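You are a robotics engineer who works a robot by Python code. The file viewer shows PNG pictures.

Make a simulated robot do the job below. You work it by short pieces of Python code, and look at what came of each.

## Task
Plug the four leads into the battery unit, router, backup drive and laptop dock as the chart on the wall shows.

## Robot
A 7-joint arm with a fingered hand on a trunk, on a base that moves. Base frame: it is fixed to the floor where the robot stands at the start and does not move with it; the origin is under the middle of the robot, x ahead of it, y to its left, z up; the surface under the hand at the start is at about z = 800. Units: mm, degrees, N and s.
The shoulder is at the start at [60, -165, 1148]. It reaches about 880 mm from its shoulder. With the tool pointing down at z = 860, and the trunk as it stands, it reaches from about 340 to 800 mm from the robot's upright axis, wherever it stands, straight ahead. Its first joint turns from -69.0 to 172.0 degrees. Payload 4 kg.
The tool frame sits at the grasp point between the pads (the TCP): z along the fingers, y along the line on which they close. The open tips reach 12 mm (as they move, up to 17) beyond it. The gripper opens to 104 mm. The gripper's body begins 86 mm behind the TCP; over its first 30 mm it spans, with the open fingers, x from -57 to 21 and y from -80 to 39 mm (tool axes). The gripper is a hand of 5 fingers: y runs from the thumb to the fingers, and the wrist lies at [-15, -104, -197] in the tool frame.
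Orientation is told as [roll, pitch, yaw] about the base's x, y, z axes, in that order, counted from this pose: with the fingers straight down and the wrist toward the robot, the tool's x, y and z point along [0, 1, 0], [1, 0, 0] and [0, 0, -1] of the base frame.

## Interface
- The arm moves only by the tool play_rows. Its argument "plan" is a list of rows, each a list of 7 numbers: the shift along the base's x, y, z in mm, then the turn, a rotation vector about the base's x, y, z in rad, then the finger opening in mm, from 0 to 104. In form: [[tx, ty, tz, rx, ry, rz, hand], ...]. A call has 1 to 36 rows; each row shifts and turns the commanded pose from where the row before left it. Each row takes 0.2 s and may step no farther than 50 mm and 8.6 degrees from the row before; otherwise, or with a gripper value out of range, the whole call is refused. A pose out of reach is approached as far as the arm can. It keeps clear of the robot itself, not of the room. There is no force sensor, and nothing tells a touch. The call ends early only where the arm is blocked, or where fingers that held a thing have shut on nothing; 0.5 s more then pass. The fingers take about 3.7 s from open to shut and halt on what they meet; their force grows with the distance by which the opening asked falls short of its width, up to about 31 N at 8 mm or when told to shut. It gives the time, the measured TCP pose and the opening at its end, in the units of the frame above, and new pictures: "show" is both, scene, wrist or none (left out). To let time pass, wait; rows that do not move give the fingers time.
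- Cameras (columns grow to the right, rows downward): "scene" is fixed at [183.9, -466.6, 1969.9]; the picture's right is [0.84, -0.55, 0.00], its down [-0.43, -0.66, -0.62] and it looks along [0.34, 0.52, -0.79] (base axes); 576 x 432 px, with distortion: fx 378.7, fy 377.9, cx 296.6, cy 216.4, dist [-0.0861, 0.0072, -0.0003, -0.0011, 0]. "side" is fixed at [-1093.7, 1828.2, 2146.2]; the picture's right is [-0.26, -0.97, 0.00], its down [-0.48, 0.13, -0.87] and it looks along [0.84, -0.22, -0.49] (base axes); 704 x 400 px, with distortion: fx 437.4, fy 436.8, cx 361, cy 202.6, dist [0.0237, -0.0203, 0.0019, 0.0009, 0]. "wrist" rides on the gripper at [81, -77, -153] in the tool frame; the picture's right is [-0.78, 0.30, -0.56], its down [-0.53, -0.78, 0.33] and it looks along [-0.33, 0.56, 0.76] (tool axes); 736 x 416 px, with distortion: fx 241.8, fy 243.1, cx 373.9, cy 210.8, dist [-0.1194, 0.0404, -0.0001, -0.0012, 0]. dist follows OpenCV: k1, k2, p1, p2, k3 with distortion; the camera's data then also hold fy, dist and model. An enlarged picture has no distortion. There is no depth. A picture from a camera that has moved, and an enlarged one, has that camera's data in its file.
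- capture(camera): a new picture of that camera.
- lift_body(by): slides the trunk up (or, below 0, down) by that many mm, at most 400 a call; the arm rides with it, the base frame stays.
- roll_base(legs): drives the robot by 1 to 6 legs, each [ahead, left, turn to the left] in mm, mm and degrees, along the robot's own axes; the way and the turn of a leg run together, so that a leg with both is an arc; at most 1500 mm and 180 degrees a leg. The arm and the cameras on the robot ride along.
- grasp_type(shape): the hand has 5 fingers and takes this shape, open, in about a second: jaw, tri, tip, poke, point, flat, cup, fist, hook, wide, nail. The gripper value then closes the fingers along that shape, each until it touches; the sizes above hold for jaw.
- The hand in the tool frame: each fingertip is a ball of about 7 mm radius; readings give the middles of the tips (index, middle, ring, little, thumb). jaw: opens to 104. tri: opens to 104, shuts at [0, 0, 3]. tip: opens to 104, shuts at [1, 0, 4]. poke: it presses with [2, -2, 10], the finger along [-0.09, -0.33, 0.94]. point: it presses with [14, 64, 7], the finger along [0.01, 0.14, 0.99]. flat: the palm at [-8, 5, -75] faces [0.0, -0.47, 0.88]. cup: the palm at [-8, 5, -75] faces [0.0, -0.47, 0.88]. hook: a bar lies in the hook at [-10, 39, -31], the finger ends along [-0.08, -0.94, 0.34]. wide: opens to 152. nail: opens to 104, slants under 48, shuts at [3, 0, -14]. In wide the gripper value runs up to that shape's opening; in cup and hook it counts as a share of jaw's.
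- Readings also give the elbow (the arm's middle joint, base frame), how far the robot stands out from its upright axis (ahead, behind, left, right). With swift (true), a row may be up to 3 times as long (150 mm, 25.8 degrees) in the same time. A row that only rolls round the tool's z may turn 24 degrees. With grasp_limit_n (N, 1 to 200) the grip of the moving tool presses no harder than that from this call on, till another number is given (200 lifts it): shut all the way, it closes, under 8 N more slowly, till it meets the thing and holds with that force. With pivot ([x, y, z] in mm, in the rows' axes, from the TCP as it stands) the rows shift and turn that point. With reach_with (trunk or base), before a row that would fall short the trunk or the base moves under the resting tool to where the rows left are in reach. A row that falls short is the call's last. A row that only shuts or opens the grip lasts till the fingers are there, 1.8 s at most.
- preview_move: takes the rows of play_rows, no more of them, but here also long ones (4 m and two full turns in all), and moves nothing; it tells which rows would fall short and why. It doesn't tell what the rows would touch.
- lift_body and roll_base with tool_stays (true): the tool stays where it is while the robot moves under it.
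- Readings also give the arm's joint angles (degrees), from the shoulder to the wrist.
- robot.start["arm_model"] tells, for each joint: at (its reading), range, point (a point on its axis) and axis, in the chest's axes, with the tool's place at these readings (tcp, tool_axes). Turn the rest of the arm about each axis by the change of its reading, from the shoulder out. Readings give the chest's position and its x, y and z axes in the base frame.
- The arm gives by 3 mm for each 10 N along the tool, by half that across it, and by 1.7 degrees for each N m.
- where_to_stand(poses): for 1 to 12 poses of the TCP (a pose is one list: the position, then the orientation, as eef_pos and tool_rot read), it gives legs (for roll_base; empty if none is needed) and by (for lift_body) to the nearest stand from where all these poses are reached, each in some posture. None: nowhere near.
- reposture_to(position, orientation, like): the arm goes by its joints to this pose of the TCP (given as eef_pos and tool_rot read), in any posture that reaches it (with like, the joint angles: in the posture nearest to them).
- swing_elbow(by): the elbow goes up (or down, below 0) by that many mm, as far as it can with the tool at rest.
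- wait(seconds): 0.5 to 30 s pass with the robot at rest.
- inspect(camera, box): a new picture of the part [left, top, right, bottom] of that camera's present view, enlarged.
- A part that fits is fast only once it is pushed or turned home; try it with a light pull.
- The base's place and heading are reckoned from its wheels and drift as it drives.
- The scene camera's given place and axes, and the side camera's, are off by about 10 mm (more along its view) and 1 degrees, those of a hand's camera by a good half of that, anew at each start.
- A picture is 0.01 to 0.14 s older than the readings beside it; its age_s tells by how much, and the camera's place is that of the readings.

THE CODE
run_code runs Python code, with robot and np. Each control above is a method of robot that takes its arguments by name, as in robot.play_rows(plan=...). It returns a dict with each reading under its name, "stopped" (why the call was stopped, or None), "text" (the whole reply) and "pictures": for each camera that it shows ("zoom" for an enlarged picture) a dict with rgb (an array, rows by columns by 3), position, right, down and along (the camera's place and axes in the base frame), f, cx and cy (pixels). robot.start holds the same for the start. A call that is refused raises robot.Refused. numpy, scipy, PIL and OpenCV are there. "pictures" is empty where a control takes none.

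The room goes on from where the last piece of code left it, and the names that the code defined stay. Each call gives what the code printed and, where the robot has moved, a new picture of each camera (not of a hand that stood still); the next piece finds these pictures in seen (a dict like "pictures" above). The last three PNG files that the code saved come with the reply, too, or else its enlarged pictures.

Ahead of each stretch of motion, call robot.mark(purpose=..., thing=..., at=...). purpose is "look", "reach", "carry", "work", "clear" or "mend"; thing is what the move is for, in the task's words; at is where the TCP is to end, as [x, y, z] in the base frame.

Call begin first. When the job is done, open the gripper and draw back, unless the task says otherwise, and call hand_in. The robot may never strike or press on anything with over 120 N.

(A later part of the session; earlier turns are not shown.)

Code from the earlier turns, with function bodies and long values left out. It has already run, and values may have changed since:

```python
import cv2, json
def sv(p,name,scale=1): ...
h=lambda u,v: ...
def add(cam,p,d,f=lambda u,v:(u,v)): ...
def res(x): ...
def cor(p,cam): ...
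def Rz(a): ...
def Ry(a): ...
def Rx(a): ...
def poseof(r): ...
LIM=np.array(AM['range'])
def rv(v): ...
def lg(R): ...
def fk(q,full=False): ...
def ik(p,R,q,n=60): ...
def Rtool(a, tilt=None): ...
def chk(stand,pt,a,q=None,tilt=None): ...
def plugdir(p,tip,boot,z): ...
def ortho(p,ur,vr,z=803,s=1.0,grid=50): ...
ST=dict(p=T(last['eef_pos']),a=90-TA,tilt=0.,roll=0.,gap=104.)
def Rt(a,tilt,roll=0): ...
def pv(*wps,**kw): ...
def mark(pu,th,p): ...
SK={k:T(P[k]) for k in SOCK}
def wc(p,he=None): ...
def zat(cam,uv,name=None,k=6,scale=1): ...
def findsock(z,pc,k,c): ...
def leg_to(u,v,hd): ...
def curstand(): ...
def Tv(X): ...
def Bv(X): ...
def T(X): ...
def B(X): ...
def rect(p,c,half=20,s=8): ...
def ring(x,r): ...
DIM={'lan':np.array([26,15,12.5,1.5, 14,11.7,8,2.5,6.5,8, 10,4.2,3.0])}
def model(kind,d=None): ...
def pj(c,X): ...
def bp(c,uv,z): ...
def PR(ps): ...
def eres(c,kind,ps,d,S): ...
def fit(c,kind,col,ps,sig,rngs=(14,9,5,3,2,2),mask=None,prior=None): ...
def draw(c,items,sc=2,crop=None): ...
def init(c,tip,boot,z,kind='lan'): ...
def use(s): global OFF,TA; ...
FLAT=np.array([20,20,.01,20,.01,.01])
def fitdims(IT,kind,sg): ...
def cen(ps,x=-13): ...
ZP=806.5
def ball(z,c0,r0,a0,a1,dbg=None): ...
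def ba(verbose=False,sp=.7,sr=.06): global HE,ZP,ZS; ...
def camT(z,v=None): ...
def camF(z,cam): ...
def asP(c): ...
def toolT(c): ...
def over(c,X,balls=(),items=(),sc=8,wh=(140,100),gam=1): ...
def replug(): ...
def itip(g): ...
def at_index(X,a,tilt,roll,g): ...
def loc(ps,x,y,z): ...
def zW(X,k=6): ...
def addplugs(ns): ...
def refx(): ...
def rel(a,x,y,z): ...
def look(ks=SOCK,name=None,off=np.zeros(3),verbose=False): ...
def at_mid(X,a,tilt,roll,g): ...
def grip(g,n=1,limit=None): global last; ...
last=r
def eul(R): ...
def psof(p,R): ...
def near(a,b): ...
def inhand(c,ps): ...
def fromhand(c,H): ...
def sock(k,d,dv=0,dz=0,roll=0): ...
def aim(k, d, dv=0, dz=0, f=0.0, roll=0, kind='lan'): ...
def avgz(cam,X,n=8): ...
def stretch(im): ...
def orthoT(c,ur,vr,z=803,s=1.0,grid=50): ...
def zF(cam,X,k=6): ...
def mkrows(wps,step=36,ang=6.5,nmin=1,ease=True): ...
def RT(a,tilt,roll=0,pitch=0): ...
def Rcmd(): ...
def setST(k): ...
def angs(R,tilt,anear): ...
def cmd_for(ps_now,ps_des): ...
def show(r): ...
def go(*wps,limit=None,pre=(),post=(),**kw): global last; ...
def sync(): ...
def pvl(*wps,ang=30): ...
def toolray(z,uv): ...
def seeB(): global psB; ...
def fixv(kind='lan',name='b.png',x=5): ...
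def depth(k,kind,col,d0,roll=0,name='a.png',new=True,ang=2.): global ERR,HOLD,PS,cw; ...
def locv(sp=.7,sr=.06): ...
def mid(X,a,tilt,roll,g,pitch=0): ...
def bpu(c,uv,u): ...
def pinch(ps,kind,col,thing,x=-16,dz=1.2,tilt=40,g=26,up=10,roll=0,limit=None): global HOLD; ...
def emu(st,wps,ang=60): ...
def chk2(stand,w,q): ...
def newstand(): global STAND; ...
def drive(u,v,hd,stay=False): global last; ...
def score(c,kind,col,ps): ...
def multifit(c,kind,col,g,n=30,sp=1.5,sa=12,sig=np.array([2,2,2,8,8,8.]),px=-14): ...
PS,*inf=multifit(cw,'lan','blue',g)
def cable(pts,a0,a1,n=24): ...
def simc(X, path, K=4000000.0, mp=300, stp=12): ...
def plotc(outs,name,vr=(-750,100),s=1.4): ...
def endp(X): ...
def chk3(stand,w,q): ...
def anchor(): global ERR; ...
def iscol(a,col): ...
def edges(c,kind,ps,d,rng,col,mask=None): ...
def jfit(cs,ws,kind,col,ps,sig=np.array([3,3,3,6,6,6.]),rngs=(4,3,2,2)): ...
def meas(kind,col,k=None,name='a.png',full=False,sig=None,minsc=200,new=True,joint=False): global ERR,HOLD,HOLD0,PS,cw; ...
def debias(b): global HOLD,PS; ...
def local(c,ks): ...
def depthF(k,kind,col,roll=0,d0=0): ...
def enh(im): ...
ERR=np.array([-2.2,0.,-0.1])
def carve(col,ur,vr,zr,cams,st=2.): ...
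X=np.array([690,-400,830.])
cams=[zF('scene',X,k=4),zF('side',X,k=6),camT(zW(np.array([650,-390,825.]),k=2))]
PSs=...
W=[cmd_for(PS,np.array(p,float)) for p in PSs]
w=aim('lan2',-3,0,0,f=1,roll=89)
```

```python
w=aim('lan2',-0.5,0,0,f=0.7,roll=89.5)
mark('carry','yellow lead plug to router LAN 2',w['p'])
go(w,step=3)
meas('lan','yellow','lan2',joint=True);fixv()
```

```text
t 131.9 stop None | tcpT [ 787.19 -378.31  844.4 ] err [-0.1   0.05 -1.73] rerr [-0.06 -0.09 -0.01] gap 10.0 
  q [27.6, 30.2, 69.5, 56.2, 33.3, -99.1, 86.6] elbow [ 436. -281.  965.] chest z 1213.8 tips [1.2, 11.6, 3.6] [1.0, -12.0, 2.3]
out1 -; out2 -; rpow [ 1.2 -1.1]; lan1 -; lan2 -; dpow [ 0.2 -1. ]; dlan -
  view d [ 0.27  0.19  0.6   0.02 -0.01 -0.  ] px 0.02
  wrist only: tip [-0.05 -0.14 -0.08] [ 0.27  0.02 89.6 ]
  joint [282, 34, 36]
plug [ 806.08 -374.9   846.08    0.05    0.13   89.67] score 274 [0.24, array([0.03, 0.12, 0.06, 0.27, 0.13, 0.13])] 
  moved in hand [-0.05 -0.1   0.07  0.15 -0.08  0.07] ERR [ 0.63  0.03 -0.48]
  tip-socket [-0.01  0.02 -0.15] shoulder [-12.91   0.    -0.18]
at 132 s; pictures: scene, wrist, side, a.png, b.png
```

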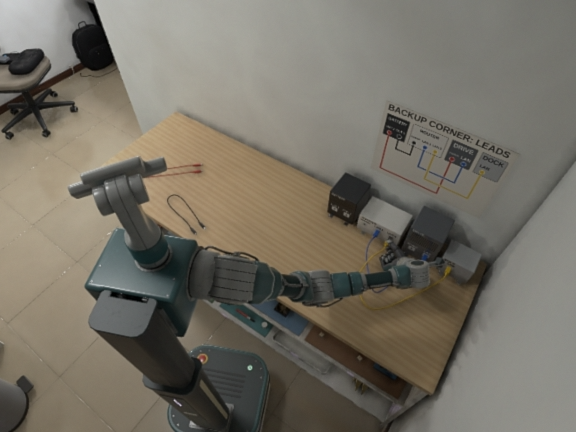

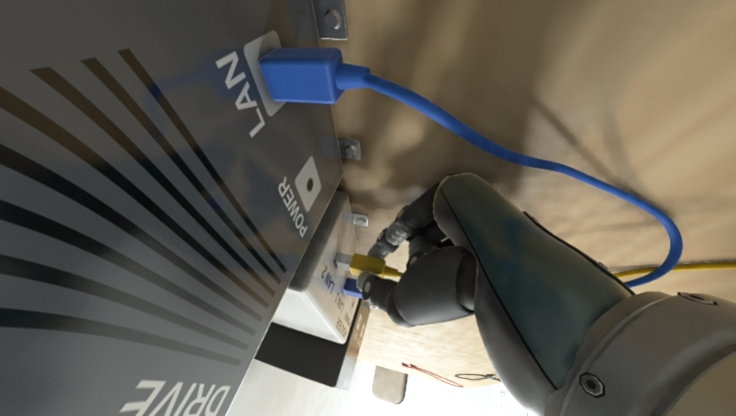

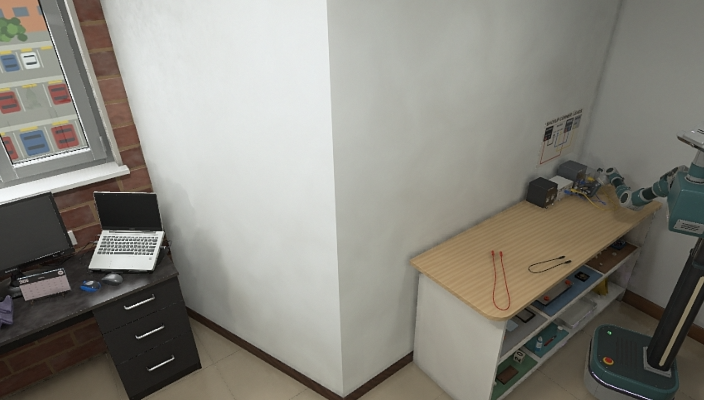

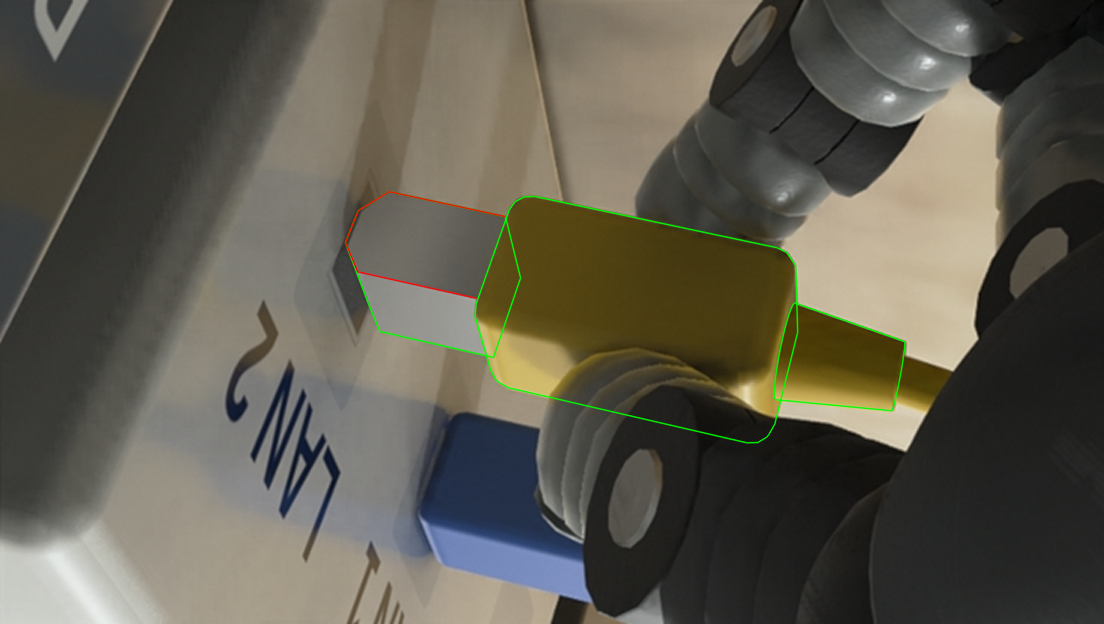

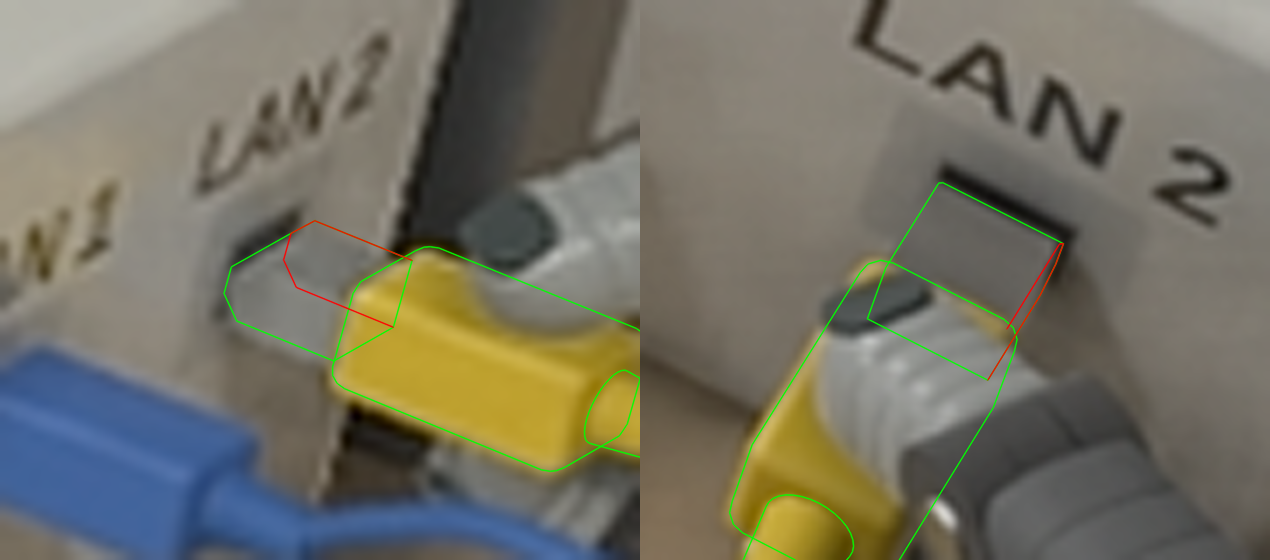

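```python
ERR0=ERR.copy();p0=ST['p'].copy()
W=[dict(p=p0+[4.5,0,0.15]),dict(p=p0+[12,1.5,1.4])]
mark('work','yellow lead plug into router LAN 2',W[-1]['p'])
go(*W,step=2.5,limit=23)
depth('lan2','lan','yellow',5,roll=90)
```

```text
t 133.8 stop None | tcpT [ 796.2  -377.52  845.4 ] err [-3.09 -0.66 -2.13] rerr [-0.07  0.18  0.09] gap 8.9 
  q [29.1, 31.3, 68.4, 53.6, 32.6, -97.9, 86.7] elbow [ 441. -283.  972.] chest z 1213.2 tips [1.2, 11.6, 3.6] [1.0, -10.5, 2.0]
out1 -; out2 -; rpow [-3.4  0.7]; lan1 -; lan2 -; dpow [-1.9  0.8]; dlan -
  view d [-0.51  1.03  0.02 -0.    0.01 -0.01] px 0.06
lan2 shoulder [-5.5   0.13  0.26] angles [-0.91 -0.8  89.82] [139, 0.26] ERR [-2.79 -0.59 -0.54] pinch x -15.1
at 134 s; pictures: scene, wrist, side, a.png
```

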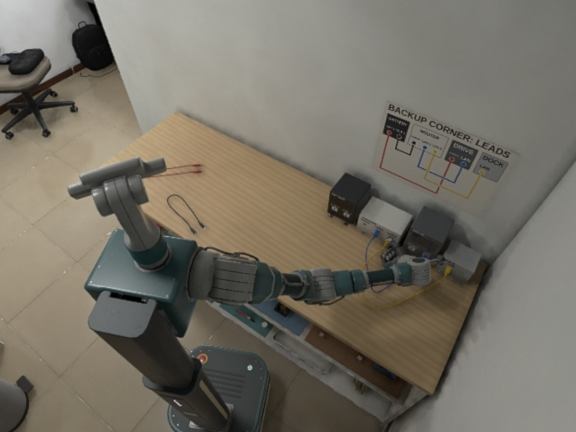

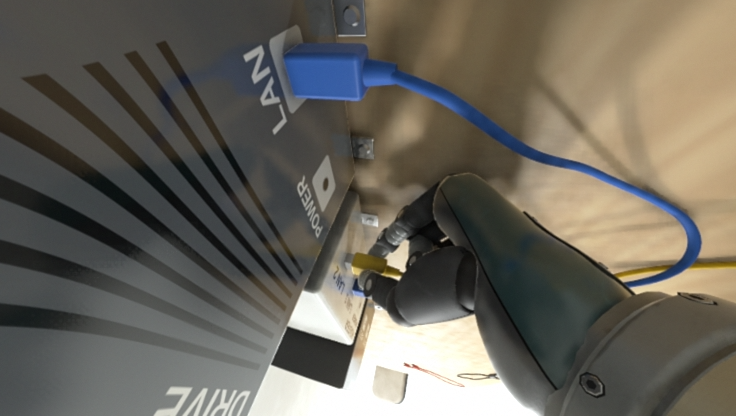

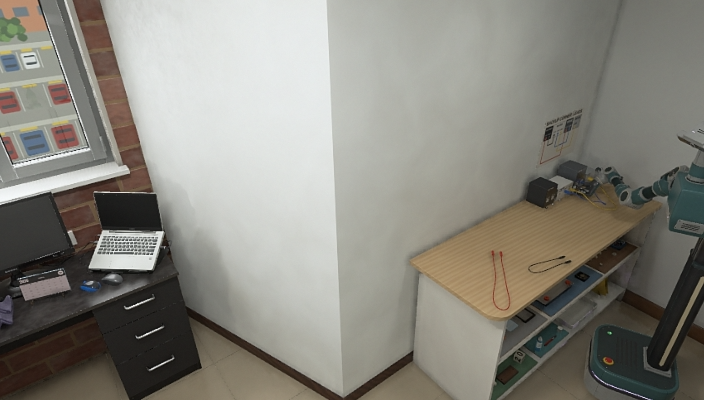

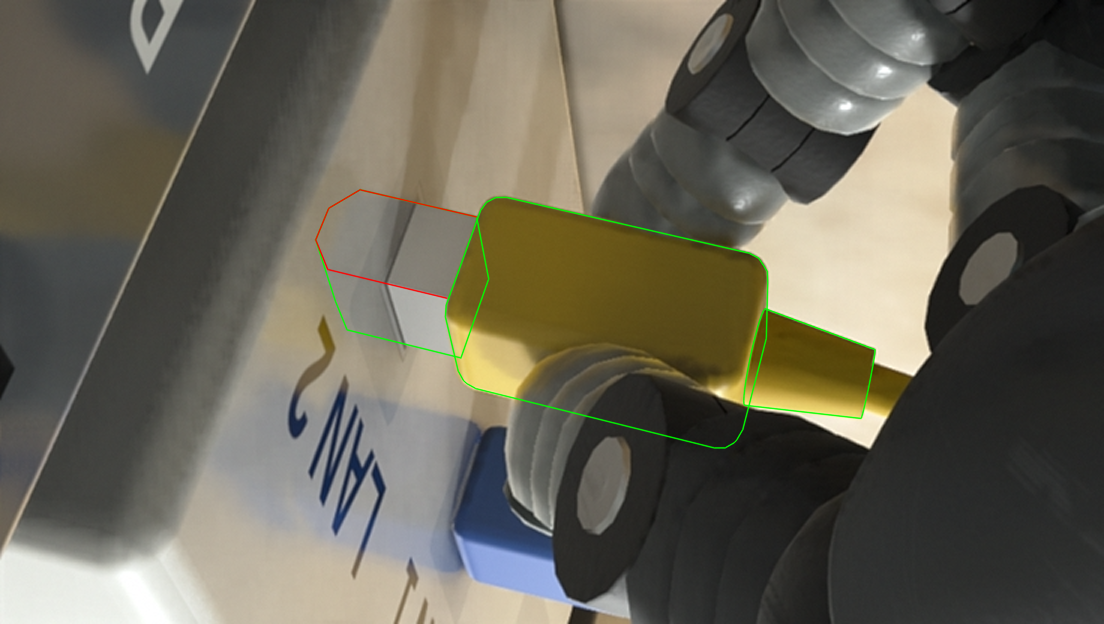

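```python
w=dict(p=ST['p']+[10,0.8,1.2])
mark('work','yellow lead plug into router LAN 2',w['p'])
go(w,step=2.5,limit=24)
depth('lan2','lan','yellow',0.5,roll=90)
```

```text
t 135.1 stop None | tcpT [ 802.07 -377.63  845.9 ] err [-7.22 -1.57 -2.83] rerr [-0.13  0.52 -0.02] gap 8.7 
  q [30.2, 32.4, 67.6, 51.0, 32.1, -97.0, 86.5] elbow [ 446. -289.  976.] chest z 1213.1 tips [1.2, 11.6, 3.6] [-0.1, -9.8, 1.3]
out1 -; out2 -; rpow -; lan1 -; lan2 -; dpow [-1.2  3. ]; dlan -
  view d [-0.9  -0.67 -1.21 -0.02  0.02  0.01] px 0.03
lan2 shoulder [0.59 0.02 0.  ] angles [-0.74  0.14 89.89] [137, 0.26] ERR [-6.   -1.15 -2.24] pinch x -14.4
at 135 s; pictures: scene, wrist, side, a.png
```

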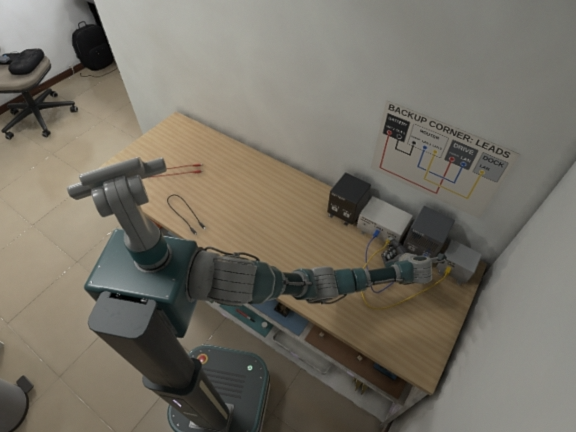

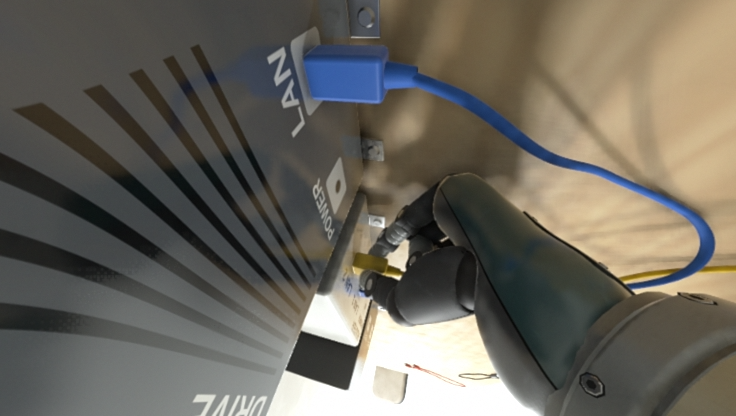

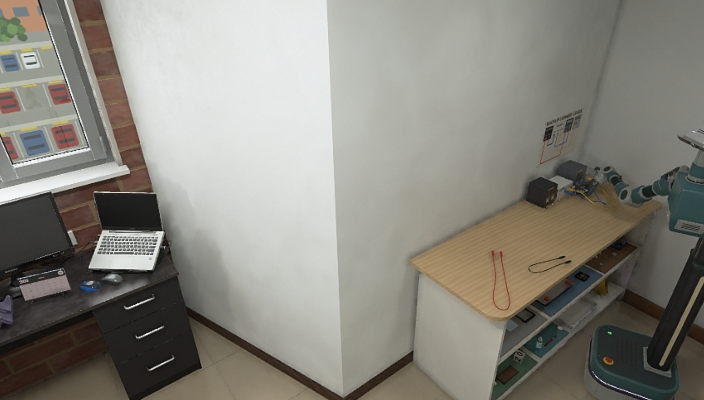

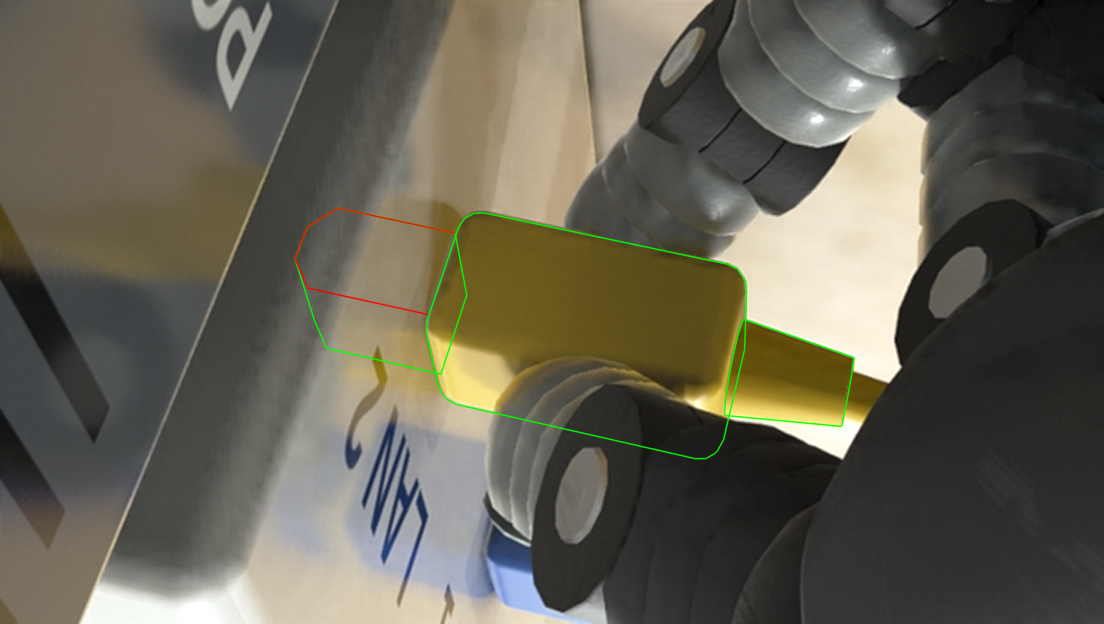

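```python
w=dict(p=ST['p']+[-10.5,-2.5,-2.5])
mark('work','yellow lead plug in router LAN 2 (light pull)',w['p'])
go(w,step=5,limit=21)
depth('lan2','lan','yellow',0.,roll=90)
c2=zF('scene',[600,450,810],k=3)
sv(orthoT(c2,(380,840),(150,870),z=805,s=2),'b.png')
c3=zF('side',[600,450,810],k=4);sv(cv2.resize(c3['rgb'],None,fx=2,fy=2,interpolation=cv2.INTER_CUBIC),'c.png')
```

```text
t 136.1 stop None | tcpT [ 800.68 -376.57  846.1 ] err [ 1.89  1.99 -0.13] rerr [-0.14 -0.02 -0.  ] gap 8.7 
  q [29.2, 31.5, 68.4, 53.2, 32.7, -97.6, 86.5] elbow [ 444. -282.  972.] chest z 1215.5 tips [1.2, 11.6, 3.6] [3.6, -11.0, 1.4]
out1 -; out2 -; rpow -; lan1 -; lan2 -; dpow [ 1.5 -2.2]; dlan -
  view d [ 0.85  0.12  0.63  0.01 -0.01 -0.01] px 0.03
lan2 shoulder [0.31 0.03 0.1 ] angles [ 0.04 -1.25 89.98] [141, 0.25] ERR [2.25 1.61 0.32] pinch x -16.4
at 136 s; pictures: scene, wrist, side, a.png, b.png, c.png
```

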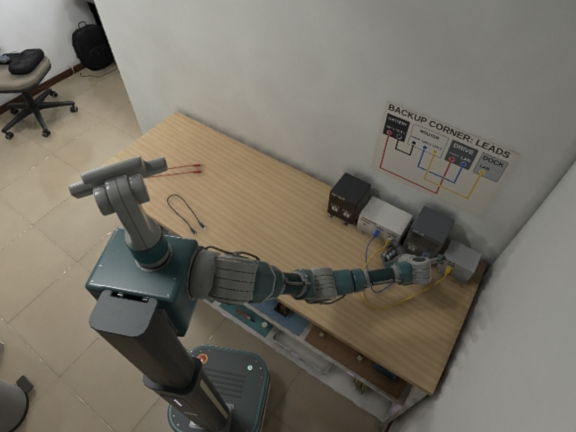

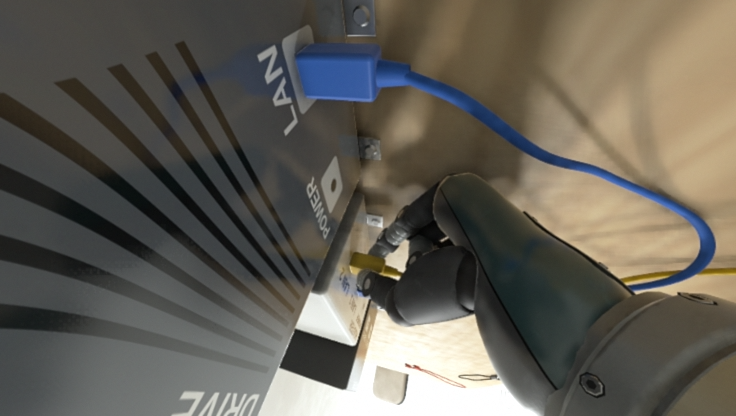

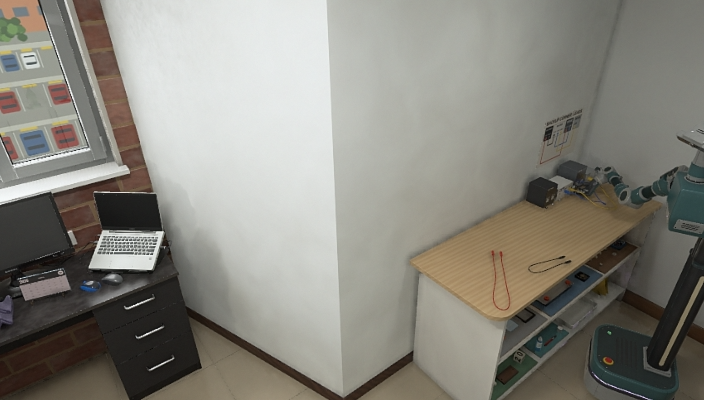

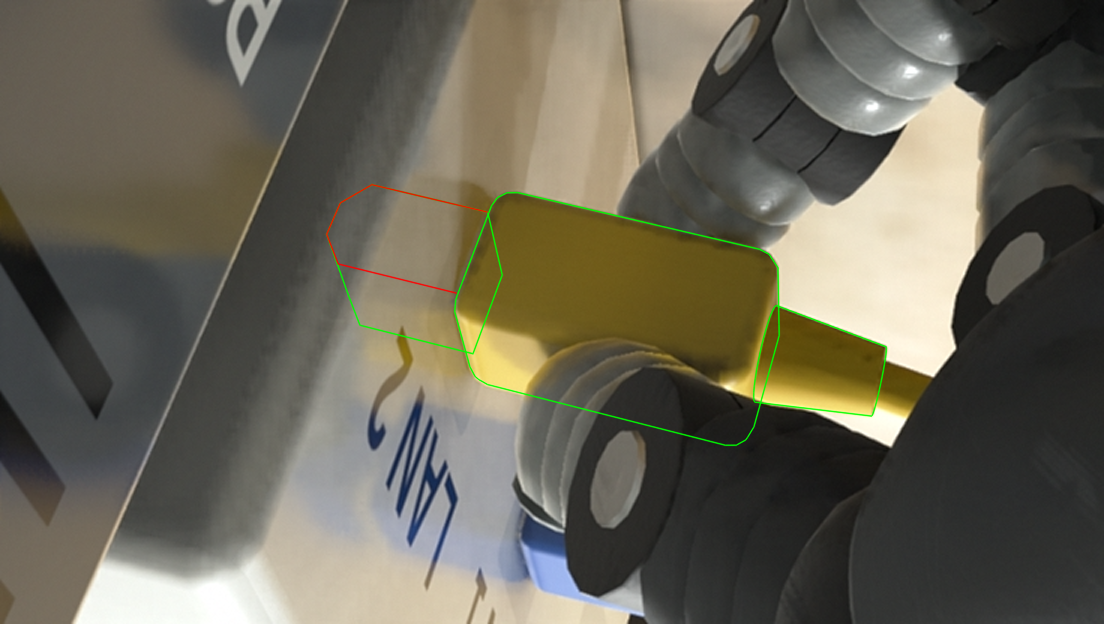

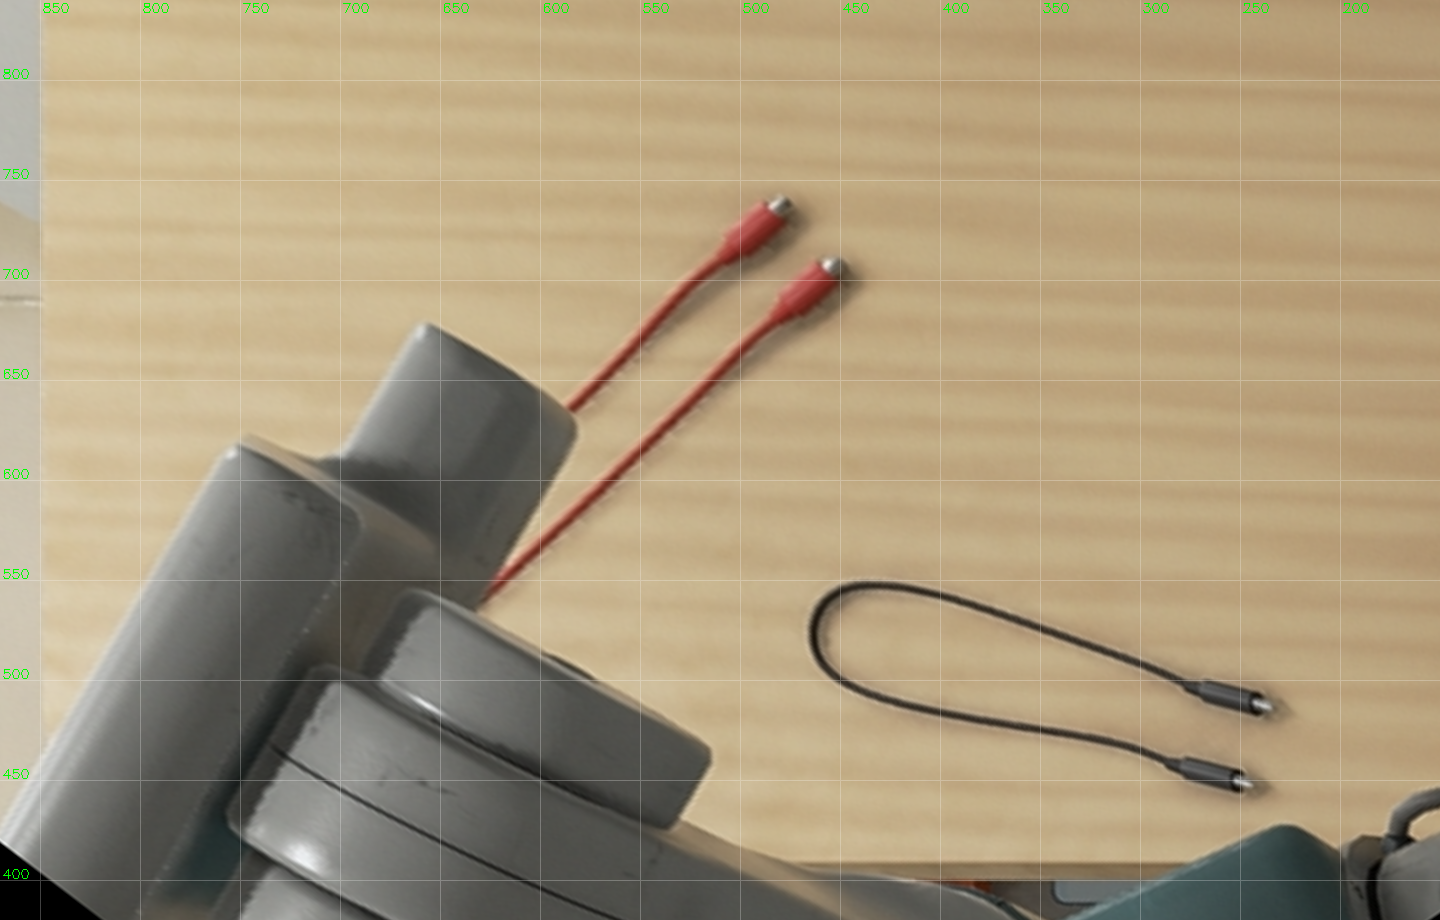

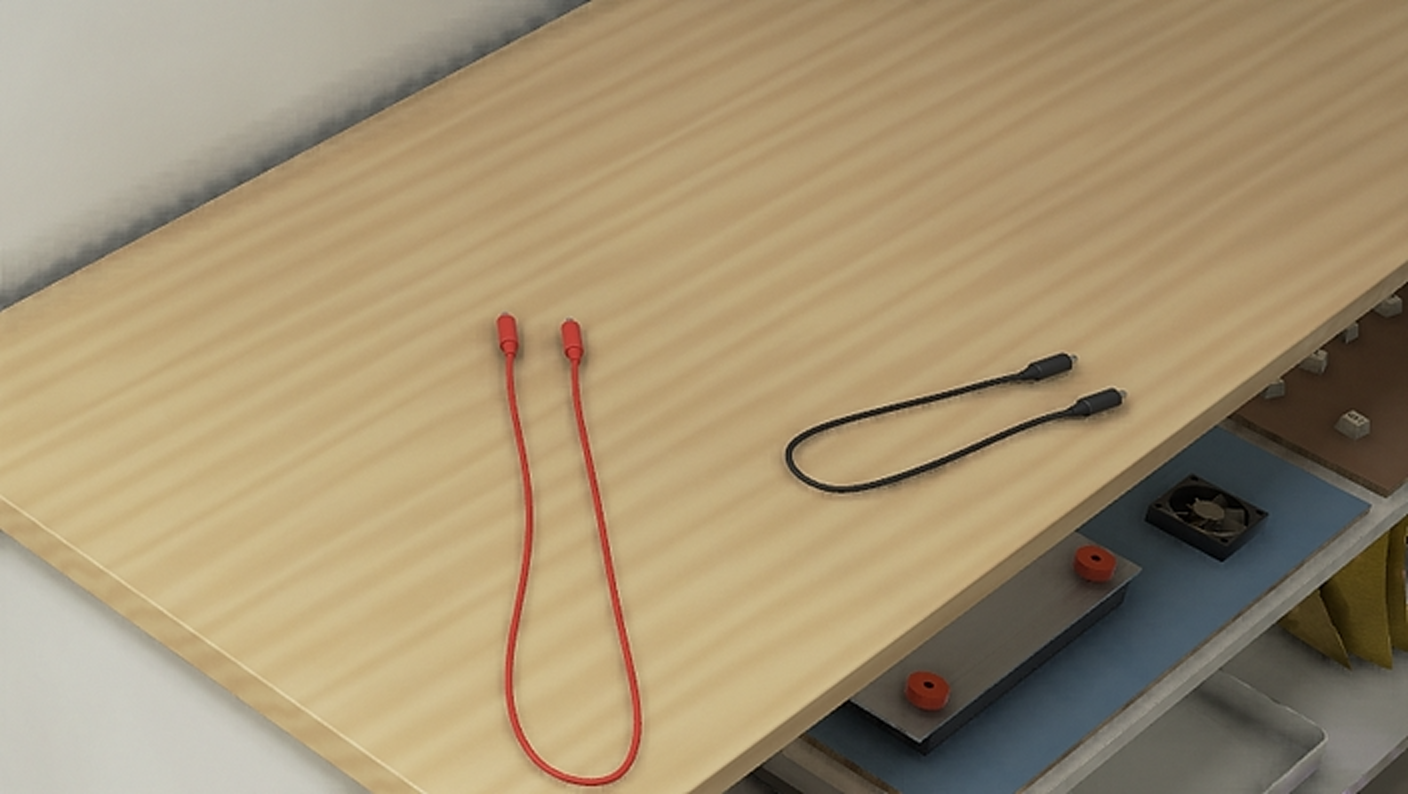

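```python
DIM['pow']=np.array([26,12,1.5,9.5,5.5,0.7,4,10,4,2.5])
ZT=ZP-7.45
Xk=np.array([472,258,807.]);Xr=np.array([710,480,807.])
ck=avgz('scene',Xk,4);ck2=avgz('side',Xk,4);cr=avgz('scene',Xr,4);cr2=avgz('side',Xr,4)
PL={'k1':np.array([488,241,ZT+6,-103,0,0.]),'k2':np.array([449,251,ZT+6,-103,0,0.]),'r1':np.array([733,484,ZT+6,-48,0,0.]),'r2':np.array([704,457,ZT+6,-50,0,0.])}
ims=[]
for c,X,ks in [(ck,Xk,['k1','k2']),(ck2,Xk,['k1','k2']),(cr,Xr,['r1','r2']),(cr2,Xr,['r1','r2'])]:
    ims.append(over(c,X,items=[('pow',PL[k]) for k in ks],sc=6,wh=(130,100)))
sv(np.vstack([np.hstack(ims[:2]),np.hstack(ims[2:])]),'a.png')
```

```text
at 136 s; pictures: a.png
```

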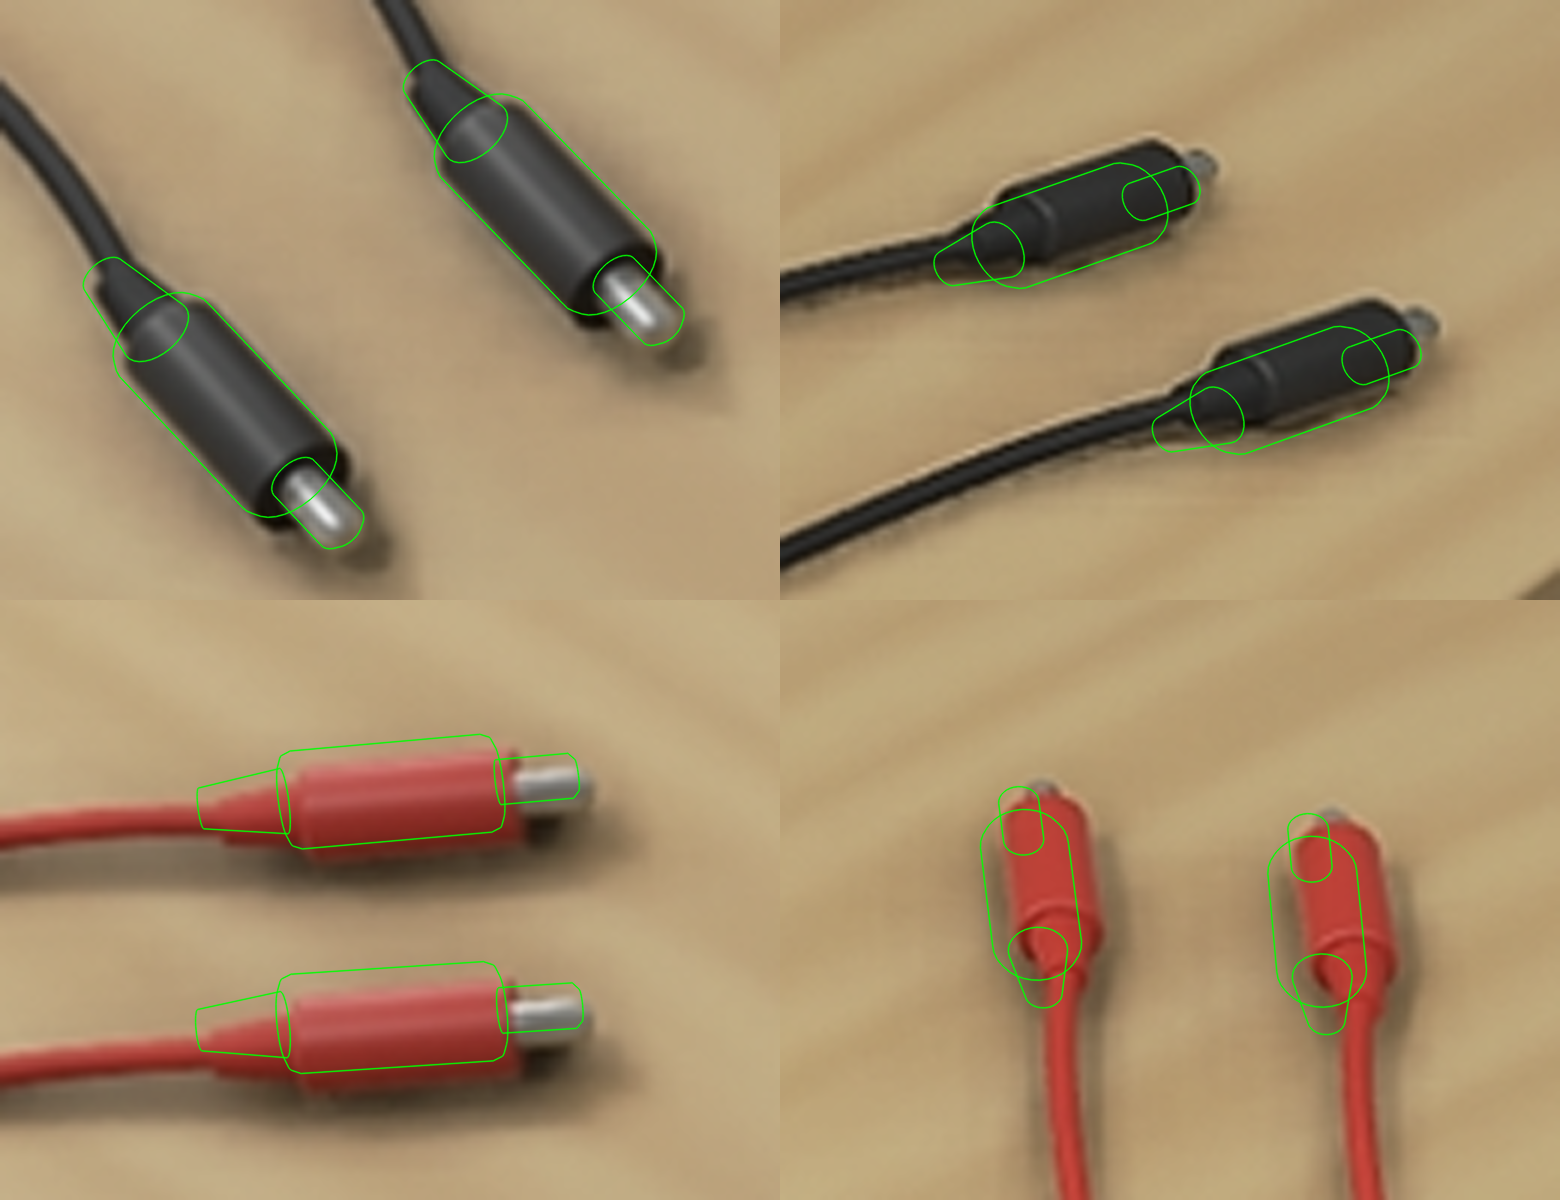

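```python
DIM['pow']=np.array([26,12,.8,8.8,5.5,1.3,3.2,10,4.1,2.8])
for k,c,col in [('k1',ck,'black'),('k2',ck,'black'),('r1',cr,'red'),('r2',cr,'red')]:
    PL[k],*inf=fit(c,'pow',col,PL[k],FLAT,rngs=(6,4,3,2,2));print(k,PL[k],inf[:2])
ERR=np.array([0.4,0.,-0.3])
def track(st,W,q):
    out=[]
    for w in W:
        q,m,e=chk3(st,w,q);out.append(m)
    return q,np.round(out,0),e
q0=np.array([34.7, -1.8, 49.8, 73.2, -78.7, -111.3, 154.3])
G=loc(PL['k1'],-16,0,1.6)
for st in [(105,450,24.5,1214),(105,550,24.5,1214),(105,650,24.5,1214),(105,750,24.5,1214),(60,550,24.5,1214),(60,650,24.5,1214),(90,550,40,1214),(90,650,40,1214),(20,450,24.5,1214),(20,550,24.5,1214),(0,400,24.5,1214)]:
    print(st,*track(st,[mid(G+[0,0,35],-103,40,0,22),mid(G,-103,40,0,22)],q0))
print(LIM)
```

```text
k1 [ 487.88  242.88  807.13 -104.7     0.     -0.  ] [44, 0.29]
k2 [ 449.42  252.84  807.13 -104.76    0.     -0.  ] [44, 0.25]
r1 [730.96 478.85 807.13 -51.18   0.    -0.  ] [46, 0.47]
r2 [701.89 452.34 807.13 -50.67   0.    -0.  ] [46, 0.45]
(105, 450, 24.5, 1214) [  45.16  -23.     75.79   94.45  -99.19 -105.19  165.1 ] [-60. -59.] [387.16 526.1  992.3 ]
(105, 550, 24.5, 1214) [  51.35  -18.51   88.66   93.5  -103.94  -92.64  156.68] [4. 4.] [ 421.82  613.32 1010.01]
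(105, 650, 24.5, 1214) [  49.69   -4.94   91.09   88.   -102.3   -88.14  149.45] [18. 18.] [457.02 641.8  994.65]
(105, 750, 24.5, 1214) [ 46.52   9.98  92.27  76.91 -99.54 -86.04 145.85] [29. 26.] [475.79 653.66 986.73]
(60, 550, 24.5, 1214) [  53.48  -13.47   87.23   83.38 -105.43  -95.91  161.02] [ 8. 10.] [ 400.71  592.15 1016.31]
(60, 650, 24.5, 1214) [  51.56   -0.51   88.98   77.68 -103.88  -91.83  154.63] [22. 17.] [ 429.52  620.88 1004.07]
(90, 550, 40, 1214) [  51.91   -2.98  100.2    94.97 -102.93  -89.61  152.4 ] [20. 20.] [ 443.59  631.64 1002.32]
(90, 650, 40, 1214) [ 46.01  10.44 101.72  87.56 -99.5  -87.24 145.86] [28. 26.] [470.93 651.49 982.67]
(20, 450, 24.5, 1214) [  56.2   -18.48   83.28   73.29 -105.06 -104.89  172.  ] [ 1. -4.] [ 352.6   520.56 1034.06]
(20, 550, 24.5, 1214) [  55.58   -8.4    86.48   73.04 -106.36  -98.75  165.61] [10.  6.] [ 382.64  569.37 1024.43]
(0, 400, 24.5, 1214) [  56.5   -18.99   79.3    65.43 -101.65 -110.66  172.  ] [ -9. -16.] [ 332.19  473.83 1037.16]
[[ -66.  170.]
 [ -23.  147.]
 [-147.  147.]
 [   2.  144.]
 [-164.  164.]
 [-115.  115.]
 [-172.  172.]]
at 136 s; pictures: none, as the robot has not moved
```

```python
q1=np.array([10,37,42,63,-12,-50,96.])
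def Wsock(k,d=16,dz=0,a=0): return mid(SK[k]+[-d,0,dz],a,40,0,0)
Wk=[Wsock('rpow',50,10),Wsock('rpow',6),mid([720,-120,900],40,40,0,22),mid([600,60,880],95,40,0,22),mid([558,113,809],120,40,0,22),mid([620,40,870],70,40,0,0),Wsock('out2',50,10),Wsock('out2',6)]
for v in (50,100,150,200,250,300):
    st=(100,v,24.5,1214);print(st,*track(st,Wk,q1));print('    ',track(st,Wk[:2],q1)[0],track(st,Wk[:5],q1)[0],track(st,Wk[:5],q1)[2])
```

```text
(100, 50, 24.5, 1214) [ 20.36   7.29  26.44  87.29 -39.75 -71.14 100.25] [35. 36. 25. 20. 34. 16. 29. 30.] [363.38 -66.15 906.06]
     [ 19.26  12.52  34.03  85.21 -32.83 -66.27  93.81] [ -7.29  37.    -6.76 109.95  65.27 -50.43  15.84] [ 290.47 -264.98  941.64]
(100, 100, 24.5, 1214) [ 19.95   9.92  32.13  86.33 -35.86 -67.59  95.39] [40. 40. 28. 21. 34. 16. 31. 33.] [366.67 -33.42 907.67]
     [ 18.49  16.96  37.76  82.15 -27.85 -63.36  90.63] [-13.5   35.7    3.93 109.63  72.01 -55.11   6.42] [ 261.92 -224.44  942.45]
(100, 150, 24.5, 1214) [ 20.3   12.62  38.07  84.03 -32.18 -63.76  90.08] [45. 45. 31. 24. 36. 18. 33. 36.] [373.26   0.64 911.85]
     [ 17.45  22.32  40.31  77.66 -22.51 -60.38  88.45] [-17.67  33.42  14.07 107.97  77.43 -61.32  -2.17] [ 238.53 -176.11  941.01]
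(100, 200, 24.5, 1214) [ 21.33  15.7   43.92  80.35 -28.68 -59.8   84.46] [50. 51. 36. 28. 39. 21. 36. 39.] [383.11  34.18 918.94]
     [ 16.43  28.23  41.95  71.6  -17.1  -56.85  86.83] [-20.4   32.51  22.38 105.    82.39 -66.86  -9.39] [ 224.58 -130.06  943.33]
(100, 250, 24.5, 1214) [ 22.33  19.91  48.67  75.19 -24.97 -56.06  79.55] [56. 44. 42. 33. 43. 25. 40. 43.] [393.81  62.14 929.19]
     [ 15.96  34.5   42.81  63.66 -11.84 -52.36  85.16] [-22.56  33.31  28.92 100.72  87.34 -71.25 -15.79] [218.13 -89.18 950.45]
(100, 300, 24.5, 1214) [ 22.73  25.53  51.58  68.35 -20.79 -52.42  76.16] [47. 33. 50. 39. 40. 31. 45. 48.] [402.59  82.34 943.28]
     [ 16.65  41.33  42.36  53.13  -6.56 -46.54  83.18] [-24.38  35.29  34.06  95.16  92.14 -74.96 -21.88] [217.1  -51.45 960.95]
at 136 s; pictures: none, as the robot has not moved
```

```python
pk=[(497,278),(510,305),(526,350),(542,400),(548,435),(540,457),(521,464),(500,450),(488,420),(478,370),(471,320),(458,287)]
Xk0,Lk=cable(pk,-104.7,-104.7);print(Lk)
outs=[]
for path in [[(488,243,-104.7),(530,215,-85),(700,135,-20),(700,-60,-20),(700,-265,-20),(819,-267,0)]]:
    for K in (3e5,8e5):
        o=simc(Xk0,path,K=K,mp=250);print(K,endp(o[-1]),[round(x[:,0].min()) for x in o]);outs+=[[x] for x in o] if K>5e5 else []
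plotc(outs,'a.png',vr=(-450,550))
c3=zF('side',[600,620,805],k=5);sv(orthoT(c3,(380,800),(400,870),z=803,s=2.5),'b.png')
```

```text
406.44828631694355
300000.0 [537.  91. 117.] [449, 449, 449, 431, 512, 537]
800000.0 [531.  76. 118.] [449, 449, 435, 428, 509, 531]
at 136 s; pictures: a.png, b.png
```

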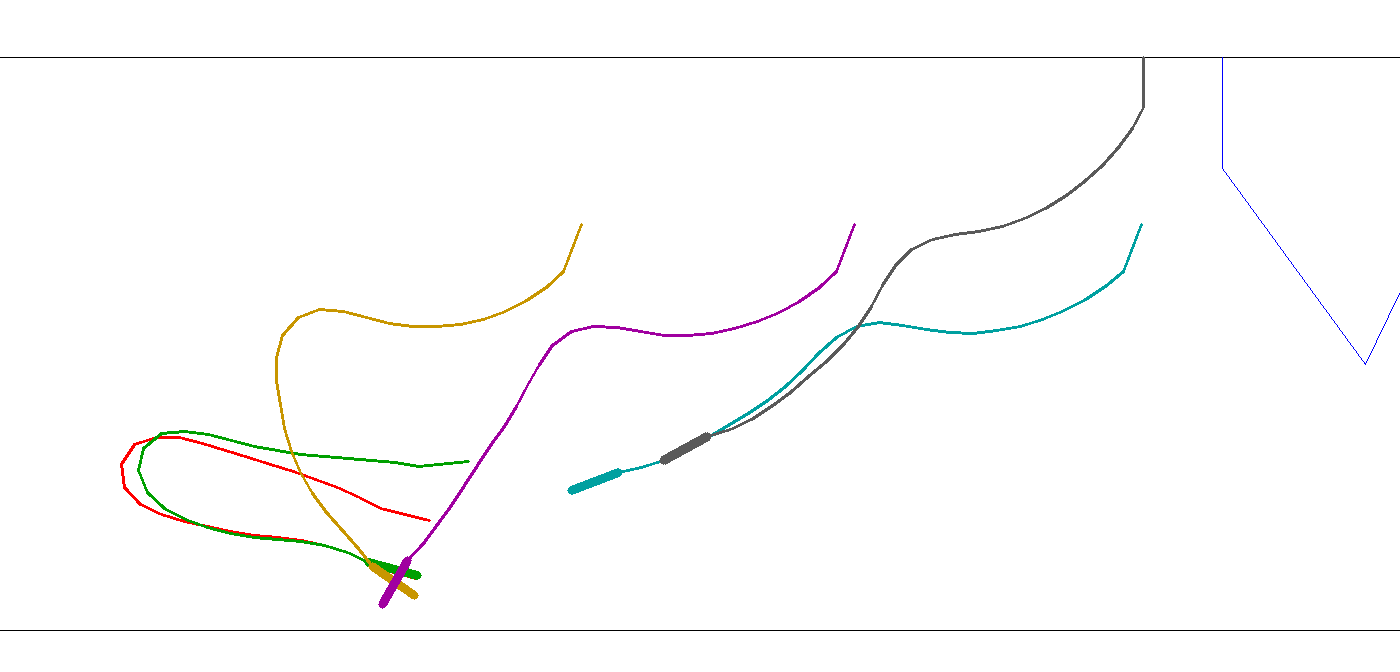

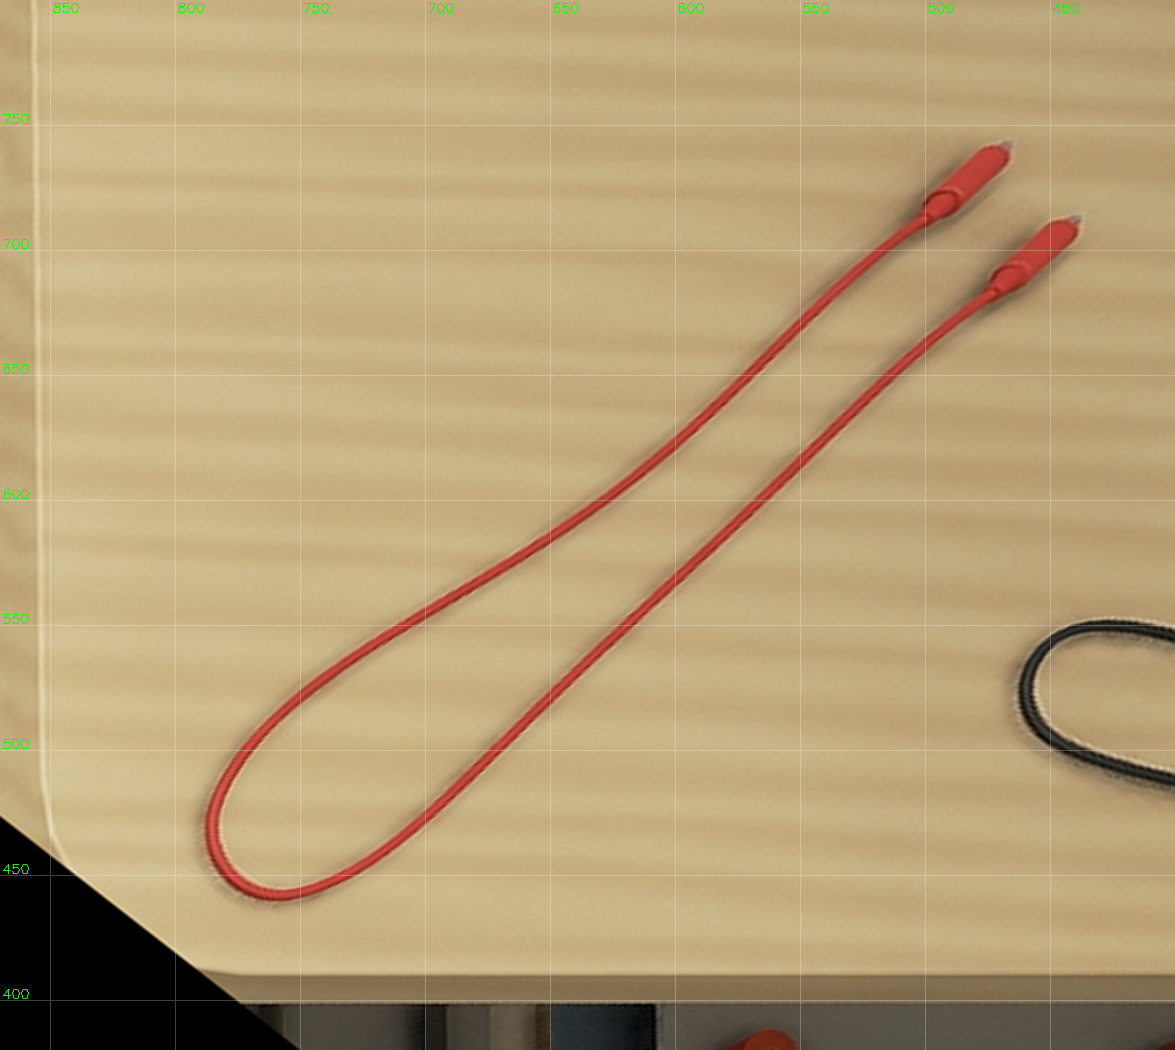

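```python
cS=camF(robot.capture(camera='scene')['pictures']['scene'],'scene');cD=camF(robot.capture(camera='side')['pictures']['side'],'side')
sv(np.vstack([orthoT(cS,(-600,700),(-500,1500),z=0,s=.6,grid=100),orthoT(cD,(-600,700),(-500,1500),z=0,s=.6,grid=100)]),'a.png')
z=robot.inspect(camera='scene',box=[0,288,192,432])['pictures']['zoom'];sv(z['rgb'],'b.png')
print(last['text'])
```

```text
t: 136.1
eef_pos: [890.5, -15.3, 846.1]
tool_rot: [-6.1, 86.4, -111.0]
finger_gap: 8.7
shape: tip
fingertips: [[1.2, 11.6, 3.6], [-7.5, -2.1, -59.0], [-24.9, -6.1, -66.5], [-36.6, -5.7, -69.6], [3.6, -11.0, 1.4]]
joint angles: [29.2, 31.5, 68.4, 53.2, 32.7, -97.6, 86.5]
elbow: [525.8, -74.6, 971.9]
joints allow a turn about the tool's z of: [20.0, -120.0]
trunk travel left (down, up): [-709.0, 201.0]
robot x, y, heading: [119.3, 4.6, 48.6]
stands out: [506.0, 240.0, 240.0, 720.0]
chest position: [127.2, 6.6, 1215.5]
chest axes: [[0.661, 0.7504, -0.002], [-0.7504, 0.661, 0.0046], [0.0048, -0.0015, 1.0]]
at 136 s; pictures: a.png, b.png
```

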